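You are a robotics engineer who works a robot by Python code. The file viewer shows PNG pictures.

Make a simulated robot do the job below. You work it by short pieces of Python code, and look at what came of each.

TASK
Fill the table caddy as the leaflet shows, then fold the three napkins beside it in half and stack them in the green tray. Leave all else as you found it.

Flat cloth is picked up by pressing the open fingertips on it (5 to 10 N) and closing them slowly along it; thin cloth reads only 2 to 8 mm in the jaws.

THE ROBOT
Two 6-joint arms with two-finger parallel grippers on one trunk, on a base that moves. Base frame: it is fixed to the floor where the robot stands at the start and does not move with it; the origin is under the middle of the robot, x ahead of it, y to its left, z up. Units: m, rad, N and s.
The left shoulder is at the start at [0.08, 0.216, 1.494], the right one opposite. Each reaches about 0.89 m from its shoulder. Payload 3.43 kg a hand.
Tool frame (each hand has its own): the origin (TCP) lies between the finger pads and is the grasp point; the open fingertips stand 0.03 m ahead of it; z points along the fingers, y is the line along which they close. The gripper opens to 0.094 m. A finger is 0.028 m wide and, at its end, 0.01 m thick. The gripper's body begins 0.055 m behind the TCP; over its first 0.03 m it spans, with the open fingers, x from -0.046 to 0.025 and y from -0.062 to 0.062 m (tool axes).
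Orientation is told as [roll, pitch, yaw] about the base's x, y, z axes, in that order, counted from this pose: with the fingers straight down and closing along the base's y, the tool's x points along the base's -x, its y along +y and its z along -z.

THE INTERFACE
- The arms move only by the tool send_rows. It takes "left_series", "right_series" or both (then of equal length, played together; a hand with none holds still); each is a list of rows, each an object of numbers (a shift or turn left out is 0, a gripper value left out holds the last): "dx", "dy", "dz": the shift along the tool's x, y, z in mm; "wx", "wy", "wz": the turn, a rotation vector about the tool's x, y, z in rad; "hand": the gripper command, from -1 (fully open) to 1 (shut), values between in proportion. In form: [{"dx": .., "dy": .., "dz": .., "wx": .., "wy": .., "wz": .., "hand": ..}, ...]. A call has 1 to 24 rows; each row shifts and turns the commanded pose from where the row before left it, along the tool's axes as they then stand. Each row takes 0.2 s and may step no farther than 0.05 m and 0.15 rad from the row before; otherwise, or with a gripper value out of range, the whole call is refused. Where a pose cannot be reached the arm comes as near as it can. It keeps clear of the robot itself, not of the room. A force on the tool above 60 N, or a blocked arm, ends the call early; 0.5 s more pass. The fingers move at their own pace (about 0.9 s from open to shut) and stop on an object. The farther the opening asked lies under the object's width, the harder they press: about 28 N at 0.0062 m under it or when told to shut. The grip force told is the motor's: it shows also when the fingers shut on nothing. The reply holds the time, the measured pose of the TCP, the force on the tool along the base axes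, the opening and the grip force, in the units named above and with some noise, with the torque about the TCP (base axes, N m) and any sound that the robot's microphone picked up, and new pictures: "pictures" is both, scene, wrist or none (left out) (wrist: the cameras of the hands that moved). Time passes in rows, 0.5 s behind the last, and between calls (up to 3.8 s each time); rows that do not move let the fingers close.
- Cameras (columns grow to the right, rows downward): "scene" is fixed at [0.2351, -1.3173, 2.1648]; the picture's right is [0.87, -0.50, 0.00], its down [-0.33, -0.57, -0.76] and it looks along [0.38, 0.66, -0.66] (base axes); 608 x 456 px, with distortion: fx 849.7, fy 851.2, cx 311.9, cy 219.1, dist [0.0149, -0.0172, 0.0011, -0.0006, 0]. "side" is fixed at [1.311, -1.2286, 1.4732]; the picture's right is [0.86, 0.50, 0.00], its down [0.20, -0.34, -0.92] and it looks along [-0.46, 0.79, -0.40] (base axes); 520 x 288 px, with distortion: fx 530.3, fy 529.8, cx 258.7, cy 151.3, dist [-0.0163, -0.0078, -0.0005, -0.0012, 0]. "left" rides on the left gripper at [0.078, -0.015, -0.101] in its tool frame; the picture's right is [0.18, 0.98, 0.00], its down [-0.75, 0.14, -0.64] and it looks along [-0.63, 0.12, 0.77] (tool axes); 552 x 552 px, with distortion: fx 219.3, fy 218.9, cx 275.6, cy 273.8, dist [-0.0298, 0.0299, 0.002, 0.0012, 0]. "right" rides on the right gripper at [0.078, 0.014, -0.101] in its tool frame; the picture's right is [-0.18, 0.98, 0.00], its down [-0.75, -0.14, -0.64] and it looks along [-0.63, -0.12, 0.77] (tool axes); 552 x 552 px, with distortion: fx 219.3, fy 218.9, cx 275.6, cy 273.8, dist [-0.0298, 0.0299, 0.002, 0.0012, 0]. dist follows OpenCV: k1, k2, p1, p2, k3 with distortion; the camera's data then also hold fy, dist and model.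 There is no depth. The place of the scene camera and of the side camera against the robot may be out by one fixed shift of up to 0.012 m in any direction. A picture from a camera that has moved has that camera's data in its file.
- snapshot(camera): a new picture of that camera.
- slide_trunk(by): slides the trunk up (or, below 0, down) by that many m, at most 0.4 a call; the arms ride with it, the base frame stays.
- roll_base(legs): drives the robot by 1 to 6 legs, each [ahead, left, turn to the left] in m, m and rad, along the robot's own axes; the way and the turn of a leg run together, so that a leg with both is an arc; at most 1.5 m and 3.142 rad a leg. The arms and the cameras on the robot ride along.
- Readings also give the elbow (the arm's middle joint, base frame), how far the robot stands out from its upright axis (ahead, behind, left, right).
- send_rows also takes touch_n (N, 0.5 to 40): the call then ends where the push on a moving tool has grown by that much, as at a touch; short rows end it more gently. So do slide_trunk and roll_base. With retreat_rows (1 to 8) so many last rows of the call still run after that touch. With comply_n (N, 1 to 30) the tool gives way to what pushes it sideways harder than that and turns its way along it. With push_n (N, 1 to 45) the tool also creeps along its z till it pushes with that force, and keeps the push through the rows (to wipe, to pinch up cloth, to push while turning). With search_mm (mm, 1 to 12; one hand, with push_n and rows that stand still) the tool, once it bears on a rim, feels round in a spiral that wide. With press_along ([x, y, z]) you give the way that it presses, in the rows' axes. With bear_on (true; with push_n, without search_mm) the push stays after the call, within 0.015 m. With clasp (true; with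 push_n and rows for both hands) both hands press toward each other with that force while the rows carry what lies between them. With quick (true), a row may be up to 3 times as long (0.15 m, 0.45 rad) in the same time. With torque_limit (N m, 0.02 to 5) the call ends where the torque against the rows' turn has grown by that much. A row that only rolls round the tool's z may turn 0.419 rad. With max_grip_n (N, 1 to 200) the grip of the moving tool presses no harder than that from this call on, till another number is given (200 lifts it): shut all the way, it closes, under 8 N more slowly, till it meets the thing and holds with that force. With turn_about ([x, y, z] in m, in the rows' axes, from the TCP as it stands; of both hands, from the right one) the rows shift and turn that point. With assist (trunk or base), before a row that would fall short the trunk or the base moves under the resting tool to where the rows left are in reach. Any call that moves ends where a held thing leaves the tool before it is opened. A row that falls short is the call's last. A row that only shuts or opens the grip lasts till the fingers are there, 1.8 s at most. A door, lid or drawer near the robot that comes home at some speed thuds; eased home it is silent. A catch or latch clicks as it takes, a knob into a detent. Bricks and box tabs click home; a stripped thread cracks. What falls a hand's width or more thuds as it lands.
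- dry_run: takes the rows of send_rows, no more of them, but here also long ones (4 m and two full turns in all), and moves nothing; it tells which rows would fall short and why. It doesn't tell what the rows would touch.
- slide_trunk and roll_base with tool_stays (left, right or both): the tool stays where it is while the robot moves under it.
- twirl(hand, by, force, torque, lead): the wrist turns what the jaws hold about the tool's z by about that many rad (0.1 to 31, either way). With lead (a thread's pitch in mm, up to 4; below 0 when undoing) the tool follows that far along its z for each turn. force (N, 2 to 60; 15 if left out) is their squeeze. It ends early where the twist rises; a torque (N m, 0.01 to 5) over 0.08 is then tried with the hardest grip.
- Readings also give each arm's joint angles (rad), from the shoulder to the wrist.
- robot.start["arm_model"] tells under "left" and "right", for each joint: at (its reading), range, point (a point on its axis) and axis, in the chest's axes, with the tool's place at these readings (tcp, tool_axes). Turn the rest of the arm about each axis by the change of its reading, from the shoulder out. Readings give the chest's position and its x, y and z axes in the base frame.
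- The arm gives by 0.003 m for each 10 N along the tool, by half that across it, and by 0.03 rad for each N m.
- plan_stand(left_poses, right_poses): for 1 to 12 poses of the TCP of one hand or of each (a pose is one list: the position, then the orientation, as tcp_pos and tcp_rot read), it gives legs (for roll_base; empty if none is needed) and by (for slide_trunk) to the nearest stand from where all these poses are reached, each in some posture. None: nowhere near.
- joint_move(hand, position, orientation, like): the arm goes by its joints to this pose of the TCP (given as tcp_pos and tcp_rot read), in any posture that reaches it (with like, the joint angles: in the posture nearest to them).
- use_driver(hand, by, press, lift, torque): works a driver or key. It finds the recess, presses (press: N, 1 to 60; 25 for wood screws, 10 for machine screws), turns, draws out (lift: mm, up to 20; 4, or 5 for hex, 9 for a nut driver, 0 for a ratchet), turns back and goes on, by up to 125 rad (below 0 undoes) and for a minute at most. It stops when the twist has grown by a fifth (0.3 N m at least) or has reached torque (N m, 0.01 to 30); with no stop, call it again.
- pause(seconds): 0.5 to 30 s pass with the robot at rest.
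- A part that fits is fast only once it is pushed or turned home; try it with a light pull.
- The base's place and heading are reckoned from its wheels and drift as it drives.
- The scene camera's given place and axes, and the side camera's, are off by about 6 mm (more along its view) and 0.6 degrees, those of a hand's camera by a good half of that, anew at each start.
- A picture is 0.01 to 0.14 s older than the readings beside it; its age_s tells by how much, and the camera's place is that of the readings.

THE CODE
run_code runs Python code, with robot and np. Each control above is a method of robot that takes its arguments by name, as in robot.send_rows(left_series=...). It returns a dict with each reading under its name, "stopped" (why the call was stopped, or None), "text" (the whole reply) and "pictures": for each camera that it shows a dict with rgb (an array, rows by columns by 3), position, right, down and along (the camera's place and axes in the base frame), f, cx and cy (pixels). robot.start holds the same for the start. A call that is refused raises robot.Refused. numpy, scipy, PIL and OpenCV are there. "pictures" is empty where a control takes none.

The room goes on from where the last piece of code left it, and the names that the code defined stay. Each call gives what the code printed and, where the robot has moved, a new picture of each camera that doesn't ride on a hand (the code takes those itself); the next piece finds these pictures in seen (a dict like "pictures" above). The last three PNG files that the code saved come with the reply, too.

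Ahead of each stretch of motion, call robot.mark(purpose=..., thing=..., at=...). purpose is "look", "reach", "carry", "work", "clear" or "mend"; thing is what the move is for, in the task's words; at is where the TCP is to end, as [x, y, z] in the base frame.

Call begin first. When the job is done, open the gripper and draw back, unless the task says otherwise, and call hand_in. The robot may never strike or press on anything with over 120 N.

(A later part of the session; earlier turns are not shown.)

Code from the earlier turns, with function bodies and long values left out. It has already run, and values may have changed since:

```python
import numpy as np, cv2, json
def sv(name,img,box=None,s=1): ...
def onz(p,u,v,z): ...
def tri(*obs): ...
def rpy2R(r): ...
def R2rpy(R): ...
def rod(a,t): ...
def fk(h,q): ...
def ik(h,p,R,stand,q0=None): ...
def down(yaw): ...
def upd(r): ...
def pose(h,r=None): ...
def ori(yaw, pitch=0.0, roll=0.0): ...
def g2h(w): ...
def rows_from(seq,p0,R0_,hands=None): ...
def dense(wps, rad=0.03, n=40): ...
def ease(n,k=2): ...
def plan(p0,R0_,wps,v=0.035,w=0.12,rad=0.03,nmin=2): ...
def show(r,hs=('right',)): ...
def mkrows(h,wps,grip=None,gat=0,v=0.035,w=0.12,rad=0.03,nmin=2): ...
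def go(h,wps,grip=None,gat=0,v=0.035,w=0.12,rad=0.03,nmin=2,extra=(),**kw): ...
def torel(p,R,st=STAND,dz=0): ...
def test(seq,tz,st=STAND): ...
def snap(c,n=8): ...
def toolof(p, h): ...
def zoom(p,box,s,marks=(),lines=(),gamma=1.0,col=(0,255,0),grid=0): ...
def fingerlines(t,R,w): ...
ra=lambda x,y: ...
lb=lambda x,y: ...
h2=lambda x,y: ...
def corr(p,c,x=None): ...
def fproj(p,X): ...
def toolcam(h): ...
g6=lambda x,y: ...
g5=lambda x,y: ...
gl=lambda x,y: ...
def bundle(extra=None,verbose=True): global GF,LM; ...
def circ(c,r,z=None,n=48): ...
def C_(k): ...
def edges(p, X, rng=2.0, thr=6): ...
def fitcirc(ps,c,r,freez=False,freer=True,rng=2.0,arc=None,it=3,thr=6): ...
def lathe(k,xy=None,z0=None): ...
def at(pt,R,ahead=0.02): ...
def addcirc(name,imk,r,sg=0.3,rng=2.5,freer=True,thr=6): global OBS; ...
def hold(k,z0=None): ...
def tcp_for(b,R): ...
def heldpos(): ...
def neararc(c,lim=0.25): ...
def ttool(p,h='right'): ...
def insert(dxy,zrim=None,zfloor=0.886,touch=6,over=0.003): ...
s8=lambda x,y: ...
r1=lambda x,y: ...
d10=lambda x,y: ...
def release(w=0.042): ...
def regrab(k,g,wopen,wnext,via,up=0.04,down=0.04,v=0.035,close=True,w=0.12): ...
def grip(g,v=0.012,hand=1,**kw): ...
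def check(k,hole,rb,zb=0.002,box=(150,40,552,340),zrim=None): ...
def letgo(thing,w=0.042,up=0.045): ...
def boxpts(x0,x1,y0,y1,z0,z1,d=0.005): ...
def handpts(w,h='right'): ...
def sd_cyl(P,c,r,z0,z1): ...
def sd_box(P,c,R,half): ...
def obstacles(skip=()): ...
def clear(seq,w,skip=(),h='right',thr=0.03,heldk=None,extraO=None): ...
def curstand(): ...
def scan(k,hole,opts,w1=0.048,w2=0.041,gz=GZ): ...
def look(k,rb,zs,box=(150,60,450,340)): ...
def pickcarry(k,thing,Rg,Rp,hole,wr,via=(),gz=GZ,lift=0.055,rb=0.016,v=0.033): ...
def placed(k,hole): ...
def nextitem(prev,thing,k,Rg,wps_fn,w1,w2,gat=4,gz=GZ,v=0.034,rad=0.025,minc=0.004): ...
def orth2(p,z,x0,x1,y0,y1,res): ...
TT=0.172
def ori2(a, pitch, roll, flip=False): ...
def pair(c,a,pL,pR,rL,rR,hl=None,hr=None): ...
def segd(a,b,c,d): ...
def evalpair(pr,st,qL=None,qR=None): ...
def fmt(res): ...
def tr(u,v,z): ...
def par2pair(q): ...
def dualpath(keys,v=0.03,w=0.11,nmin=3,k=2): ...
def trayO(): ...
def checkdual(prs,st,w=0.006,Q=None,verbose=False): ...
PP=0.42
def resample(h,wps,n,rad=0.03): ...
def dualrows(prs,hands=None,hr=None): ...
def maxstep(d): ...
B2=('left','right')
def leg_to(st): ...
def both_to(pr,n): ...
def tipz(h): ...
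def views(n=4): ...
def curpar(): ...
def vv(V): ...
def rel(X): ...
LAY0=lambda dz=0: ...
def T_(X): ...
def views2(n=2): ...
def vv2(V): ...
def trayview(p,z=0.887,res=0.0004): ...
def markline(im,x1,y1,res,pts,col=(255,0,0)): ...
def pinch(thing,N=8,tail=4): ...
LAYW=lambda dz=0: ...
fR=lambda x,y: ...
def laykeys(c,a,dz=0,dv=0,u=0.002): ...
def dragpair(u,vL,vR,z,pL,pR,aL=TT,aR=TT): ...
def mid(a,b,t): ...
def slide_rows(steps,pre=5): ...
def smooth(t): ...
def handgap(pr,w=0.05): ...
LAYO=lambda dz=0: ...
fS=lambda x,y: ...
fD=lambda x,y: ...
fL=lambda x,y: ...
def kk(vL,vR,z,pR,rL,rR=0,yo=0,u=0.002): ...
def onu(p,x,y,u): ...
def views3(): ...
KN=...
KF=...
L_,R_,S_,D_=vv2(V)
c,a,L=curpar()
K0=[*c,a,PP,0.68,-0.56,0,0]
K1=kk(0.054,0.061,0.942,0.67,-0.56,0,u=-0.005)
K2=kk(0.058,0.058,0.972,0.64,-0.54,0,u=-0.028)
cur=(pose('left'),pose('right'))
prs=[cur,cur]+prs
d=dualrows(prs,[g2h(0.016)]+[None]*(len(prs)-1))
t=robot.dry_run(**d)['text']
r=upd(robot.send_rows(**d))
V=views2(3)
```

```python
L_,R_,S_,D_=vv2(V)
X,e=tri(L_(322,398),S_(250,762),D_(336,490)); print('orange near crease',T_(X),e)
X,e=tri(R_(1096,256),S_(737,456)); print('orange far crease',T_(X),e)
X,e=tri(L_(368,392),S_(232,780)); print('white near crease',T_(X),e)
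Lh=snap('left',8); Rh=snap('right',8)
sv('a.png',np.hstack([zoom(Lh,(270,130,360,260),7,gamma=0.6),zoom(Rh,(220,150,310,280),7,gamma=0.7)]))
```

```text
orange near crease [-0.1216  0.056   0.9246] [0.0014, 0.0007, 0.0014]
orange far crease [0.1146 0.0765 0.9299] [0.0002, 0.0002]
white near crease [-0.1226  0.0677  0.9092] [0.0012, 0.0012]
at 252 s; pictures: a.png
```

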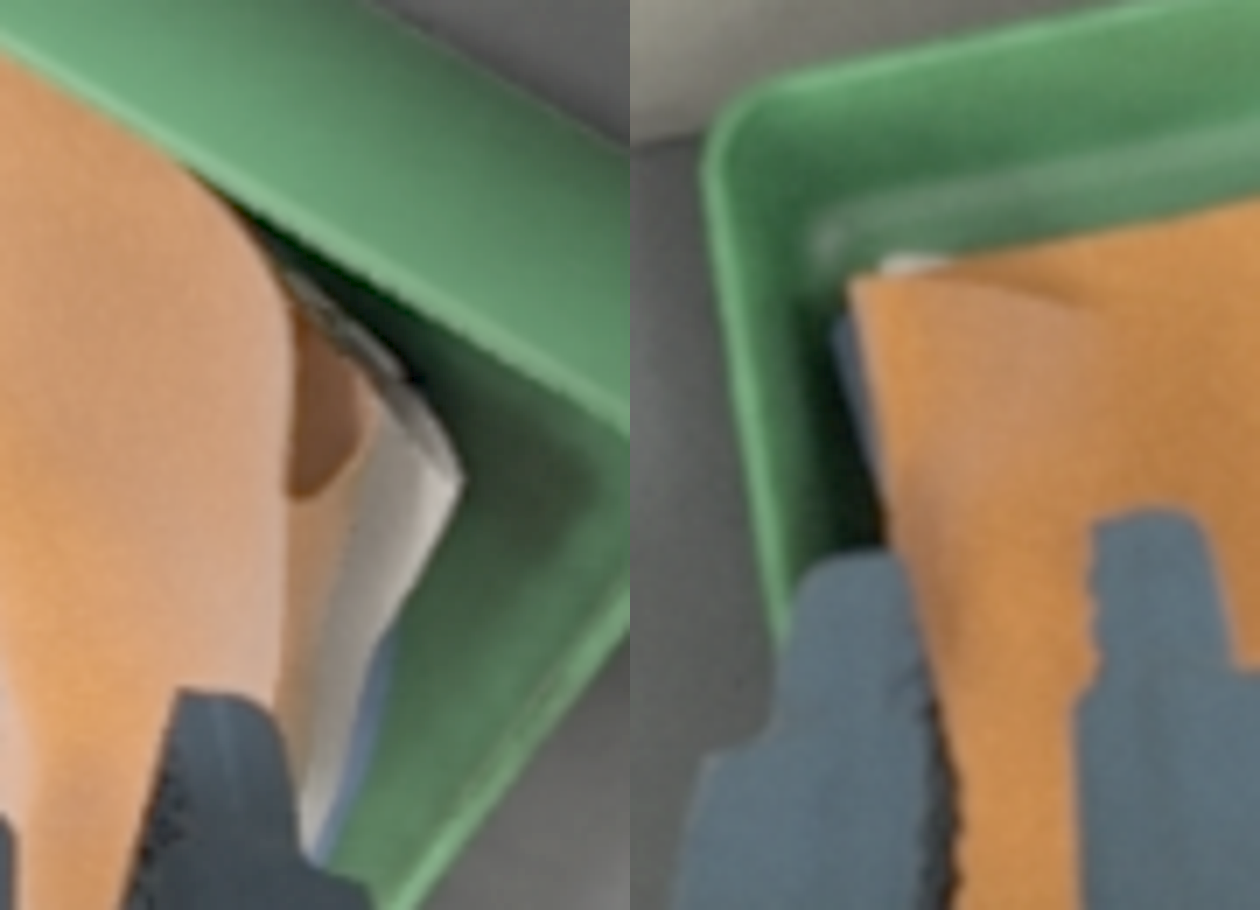

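```python
st=curstand()
endL=(tr(-0.24,0.20,1.12),ori2(TT+0.05,0.65,-0.2)); endR=(tr(-0.13,-0.005,1.13),ori2(TT,0.72,0.0,True))
midL=(tr(-0.16,0.11,1.05),ori2(TT+0.02,0.52,-0.42)); midR=(tr(0.0,0.045,1.06),ori2(TT,0.67,0.0,True))
n=10
prs=list(zip(resample('left',[midL,endL],n),resample('right',[midR,endR],n))); checkdual(prs,st,0.094)
O=obstacles(); qL=qR=None
for pr in prs[::3]:
    A_,B_,gp=evalpair(pr,st,qL,qR); qL,qR=A_[0],B_[0]; out=[]
    for J in(A_[2],B_[2]):
        P_=np.vstack([np.linspace(J[i],J[i+1],12) for i in range(len(J)-1)])
        out.append({k:round(float(f(P_).min()),3) for k,f in O.items() if f(P_).min()<0.16})
    print(round(gp,3),round(handgap(pr,0.094),3),out)
hands=[None]*n; hands[1]=-1
d=dualrows(prs,hands); t=robot.dry_run(**d)['text']; print(maxstep(d),t[:300])
```

```text
9 L 0.004 q4 1.88 q6 -2.01 q7 0.23 | R 0.003 q4 1.90 q6 -2.01 q7 -2.97 | gap 0.229
  errL,errR,gap,q4L,q4R,q6,q7R [0.004 0.003 0.108 1.116 0.892 2.007 2.973]
  L {('finger', 'tray'): (0.0249, 0)} R {}
0.108 0.021 [{}, {}]
0.136 0.022 [{'table': 0.146}, {}]
0.188 0.049 [{'table': 0.131}, {'table': 0.139}]
0.229 0.091 [{'table': 0.126}, {'table': 0.127}]
[np.float64(29.532), np.float64(0.066)] left hand would fall short: row 10 (row 10: joint 5 at its end (1 is at the shoulder); short by 0.008 m and 0.017 rad; the last pose is in reach with the trunk moved by 0.05 m; with assist the robot looks for a place from which the rows are in reach)
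right hand would fall short: row 10 (row 10: join
at 252 s; pictures: scene, side
```

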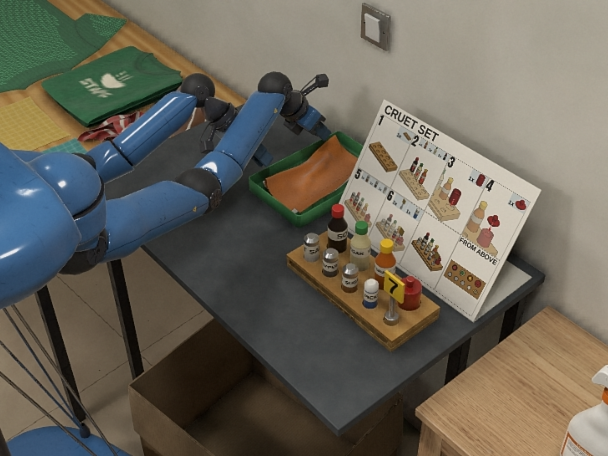

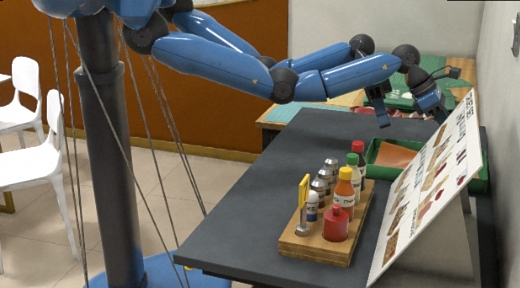

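```python
endL=(tr(-0.24,0.20,1.12),ori2(TT+0.05,0.78,-0.2)); endR=(tr(-0.13,0.0,1.13),ori2(TT-0.03,0.86,0.0,True))
midL=(tr(-0.165,0.115,1.05),ori2(TT+0.02,0.56,-0.42)); midR=(tr(0.005,0.045,1.06),ori2(TT-0.01,0.70,0.0,True))
prs=list(zip(resample('left',[midL,endL],n),resample('right',[midR,endR],n))); checkdual(prs,st,0.094)
hands=[None]*n; hands[3]=-1
d=dualrows(prs,hands); t=robot.dry_run(**d)['text']; print(maxstep(d),t[:300]); assert t.startswith('every row')
robot.mark(purpose='clear',thing='green tray',at=list(endR[0]))
r=upd(robot.send_rows(**d)); show(r,B2)
Lq=snap('left',3); Rq=snap('right',3); Sq=snap('scene',4); Dq=snap('side',3)
sv('a.png',np.hstack([zoom(Lq,(0,0,552,450),1.45,gamma=0.85),zoom(Rq,(0,0,552,450),1.45,gamma=0.85)]))
sv('b.png',zoom(Sq,(230,85,560,365),4,gamma=0.85))
sv('c.png',trayview(corr(Rq,'right'),0.895))
```

```text
errL,errR,gap,q4L,q4R,q6,q7R [0.    0.    0.109 1.122 0.893 1.917 2.954]
  L {('finger', 'tray'): (0.0246, 0)} R {}
[np.float64(29.517), np.float64(0.073)] every row is in reach
t 254.8 stopped None
left [0.7802, 0.2101, 1.1209] [-0.279, -0.761, 0.414] F [0.0, -0.5, -1.1] w 0.0941 g 0.1
right [0.9228, 0.0313, 1.1313] [-0.005, 0.855, -3.005] F [2.9, 2.1, -2.7] w 0.0937 g 0.0
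  | left joints allow a turn about the tool's z of: [3.142, -2.793]
  | right joints allow a turn about the tool's z of: [5.934, 0.0]
  | stops so far: 1
at 255 s; pictures: scene, side, a.png, b.png, c.png
```

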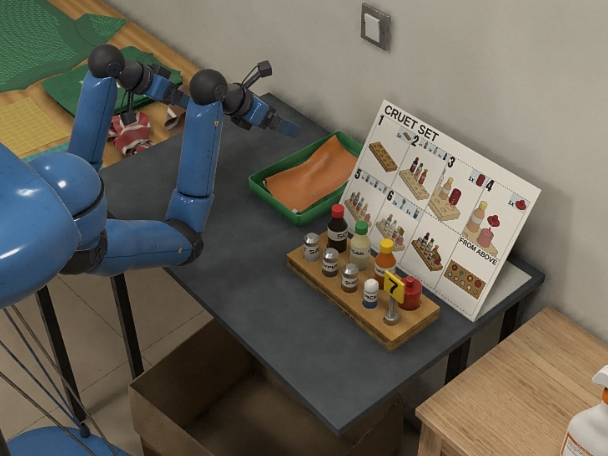

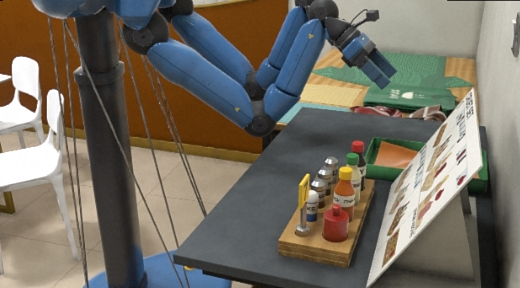

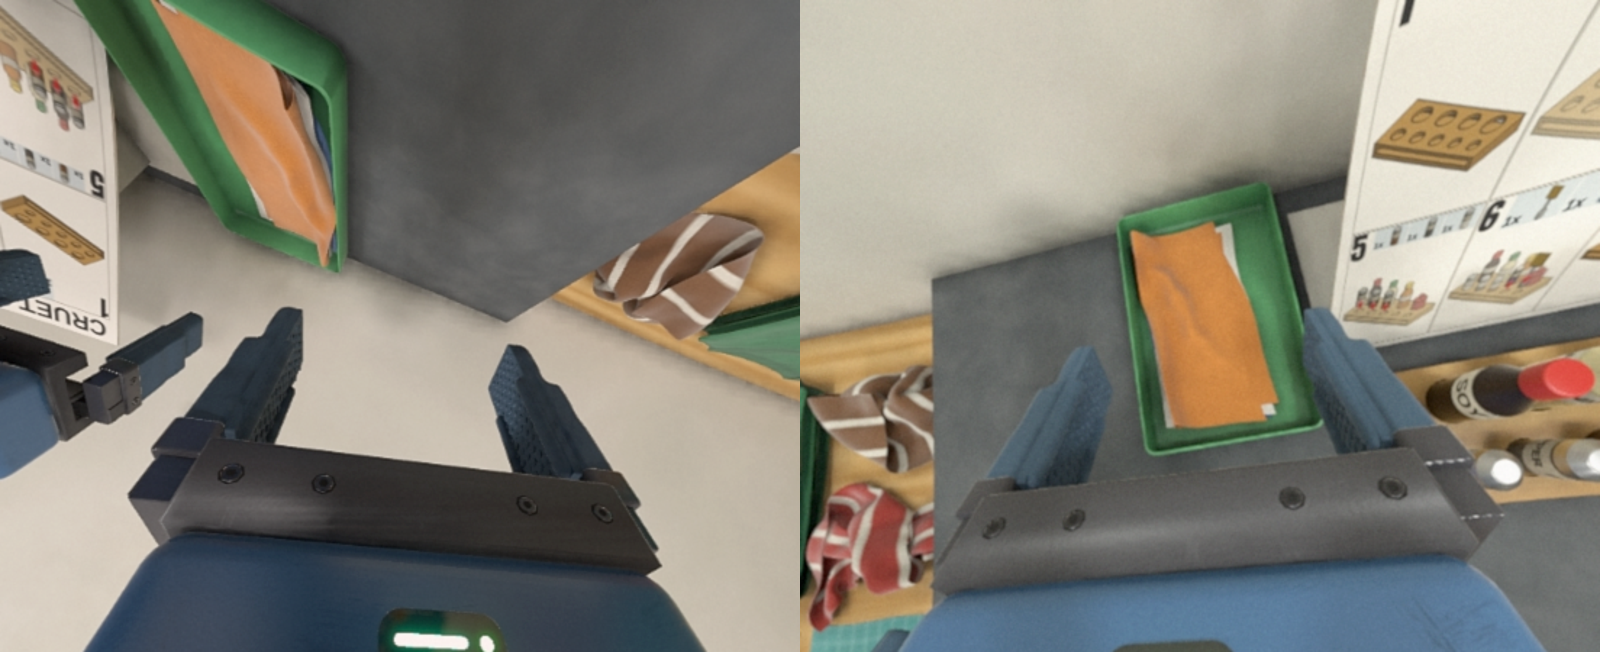

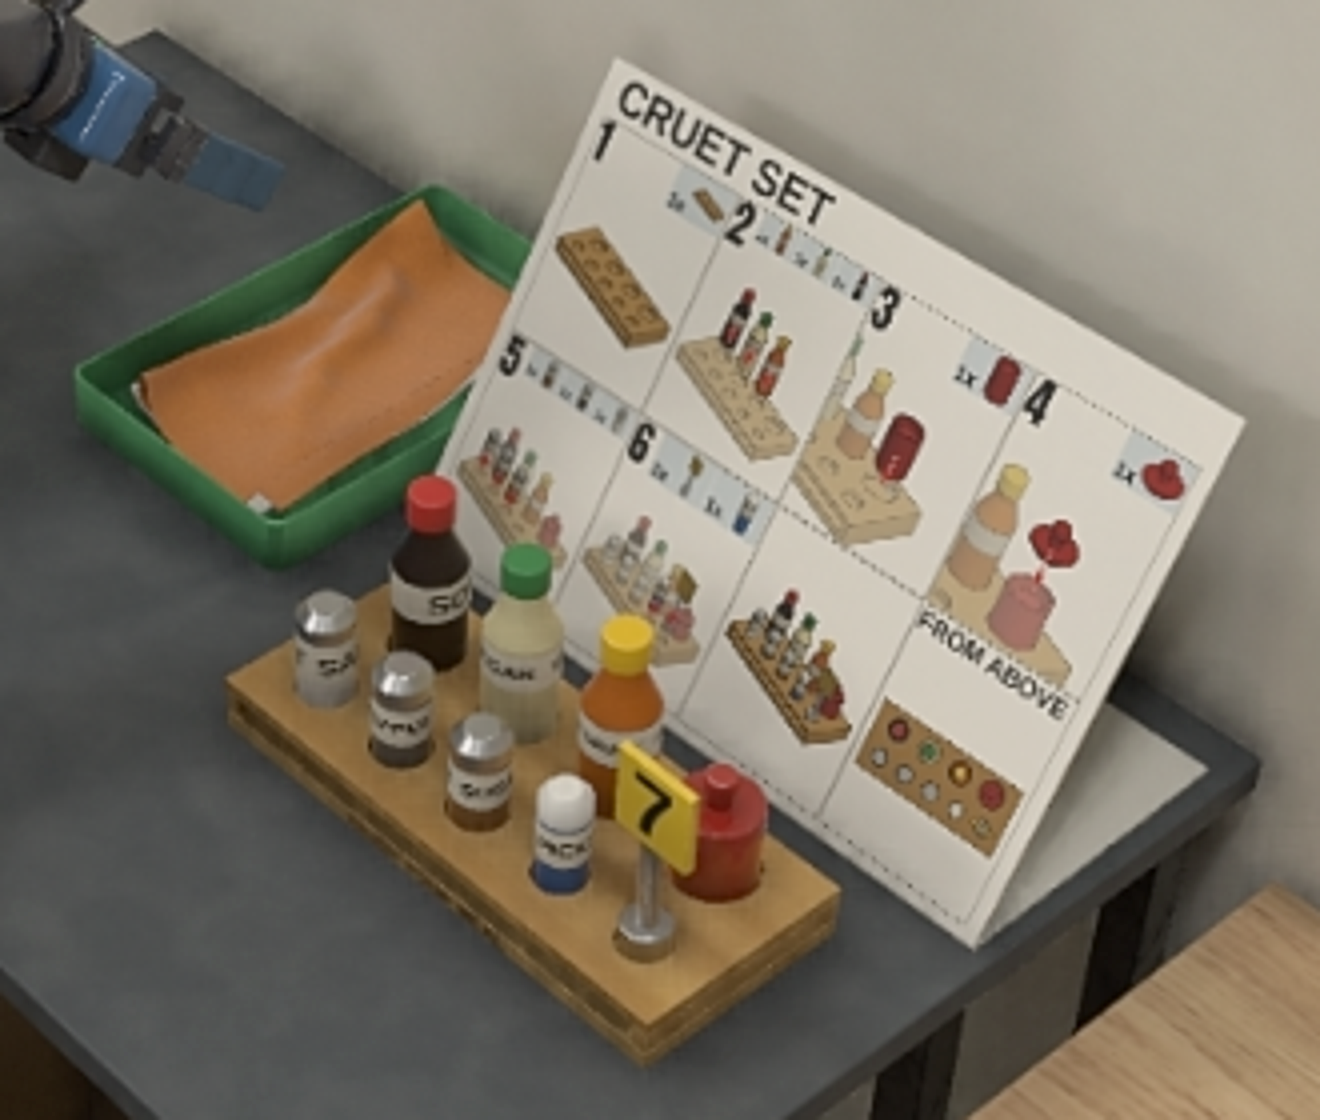

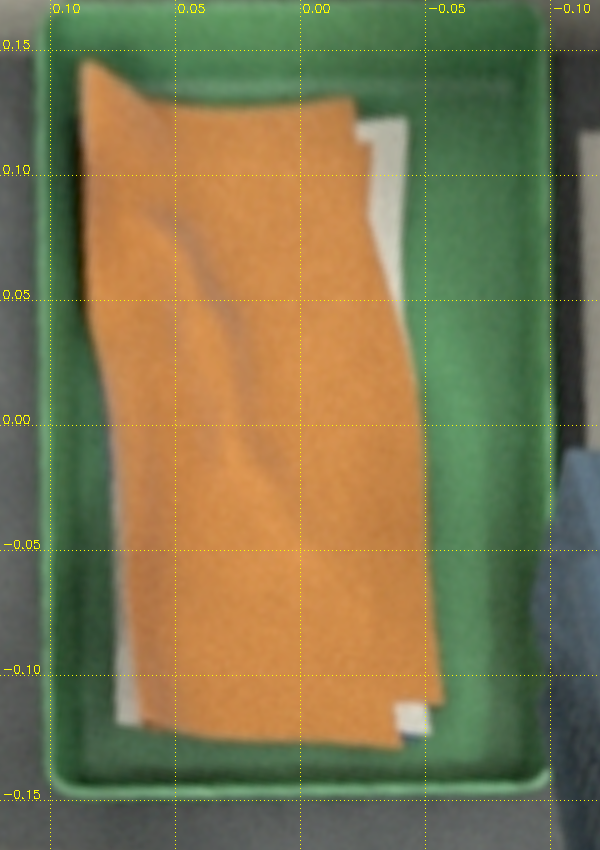

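Request:
hand_in()

```text
Handed in.
```

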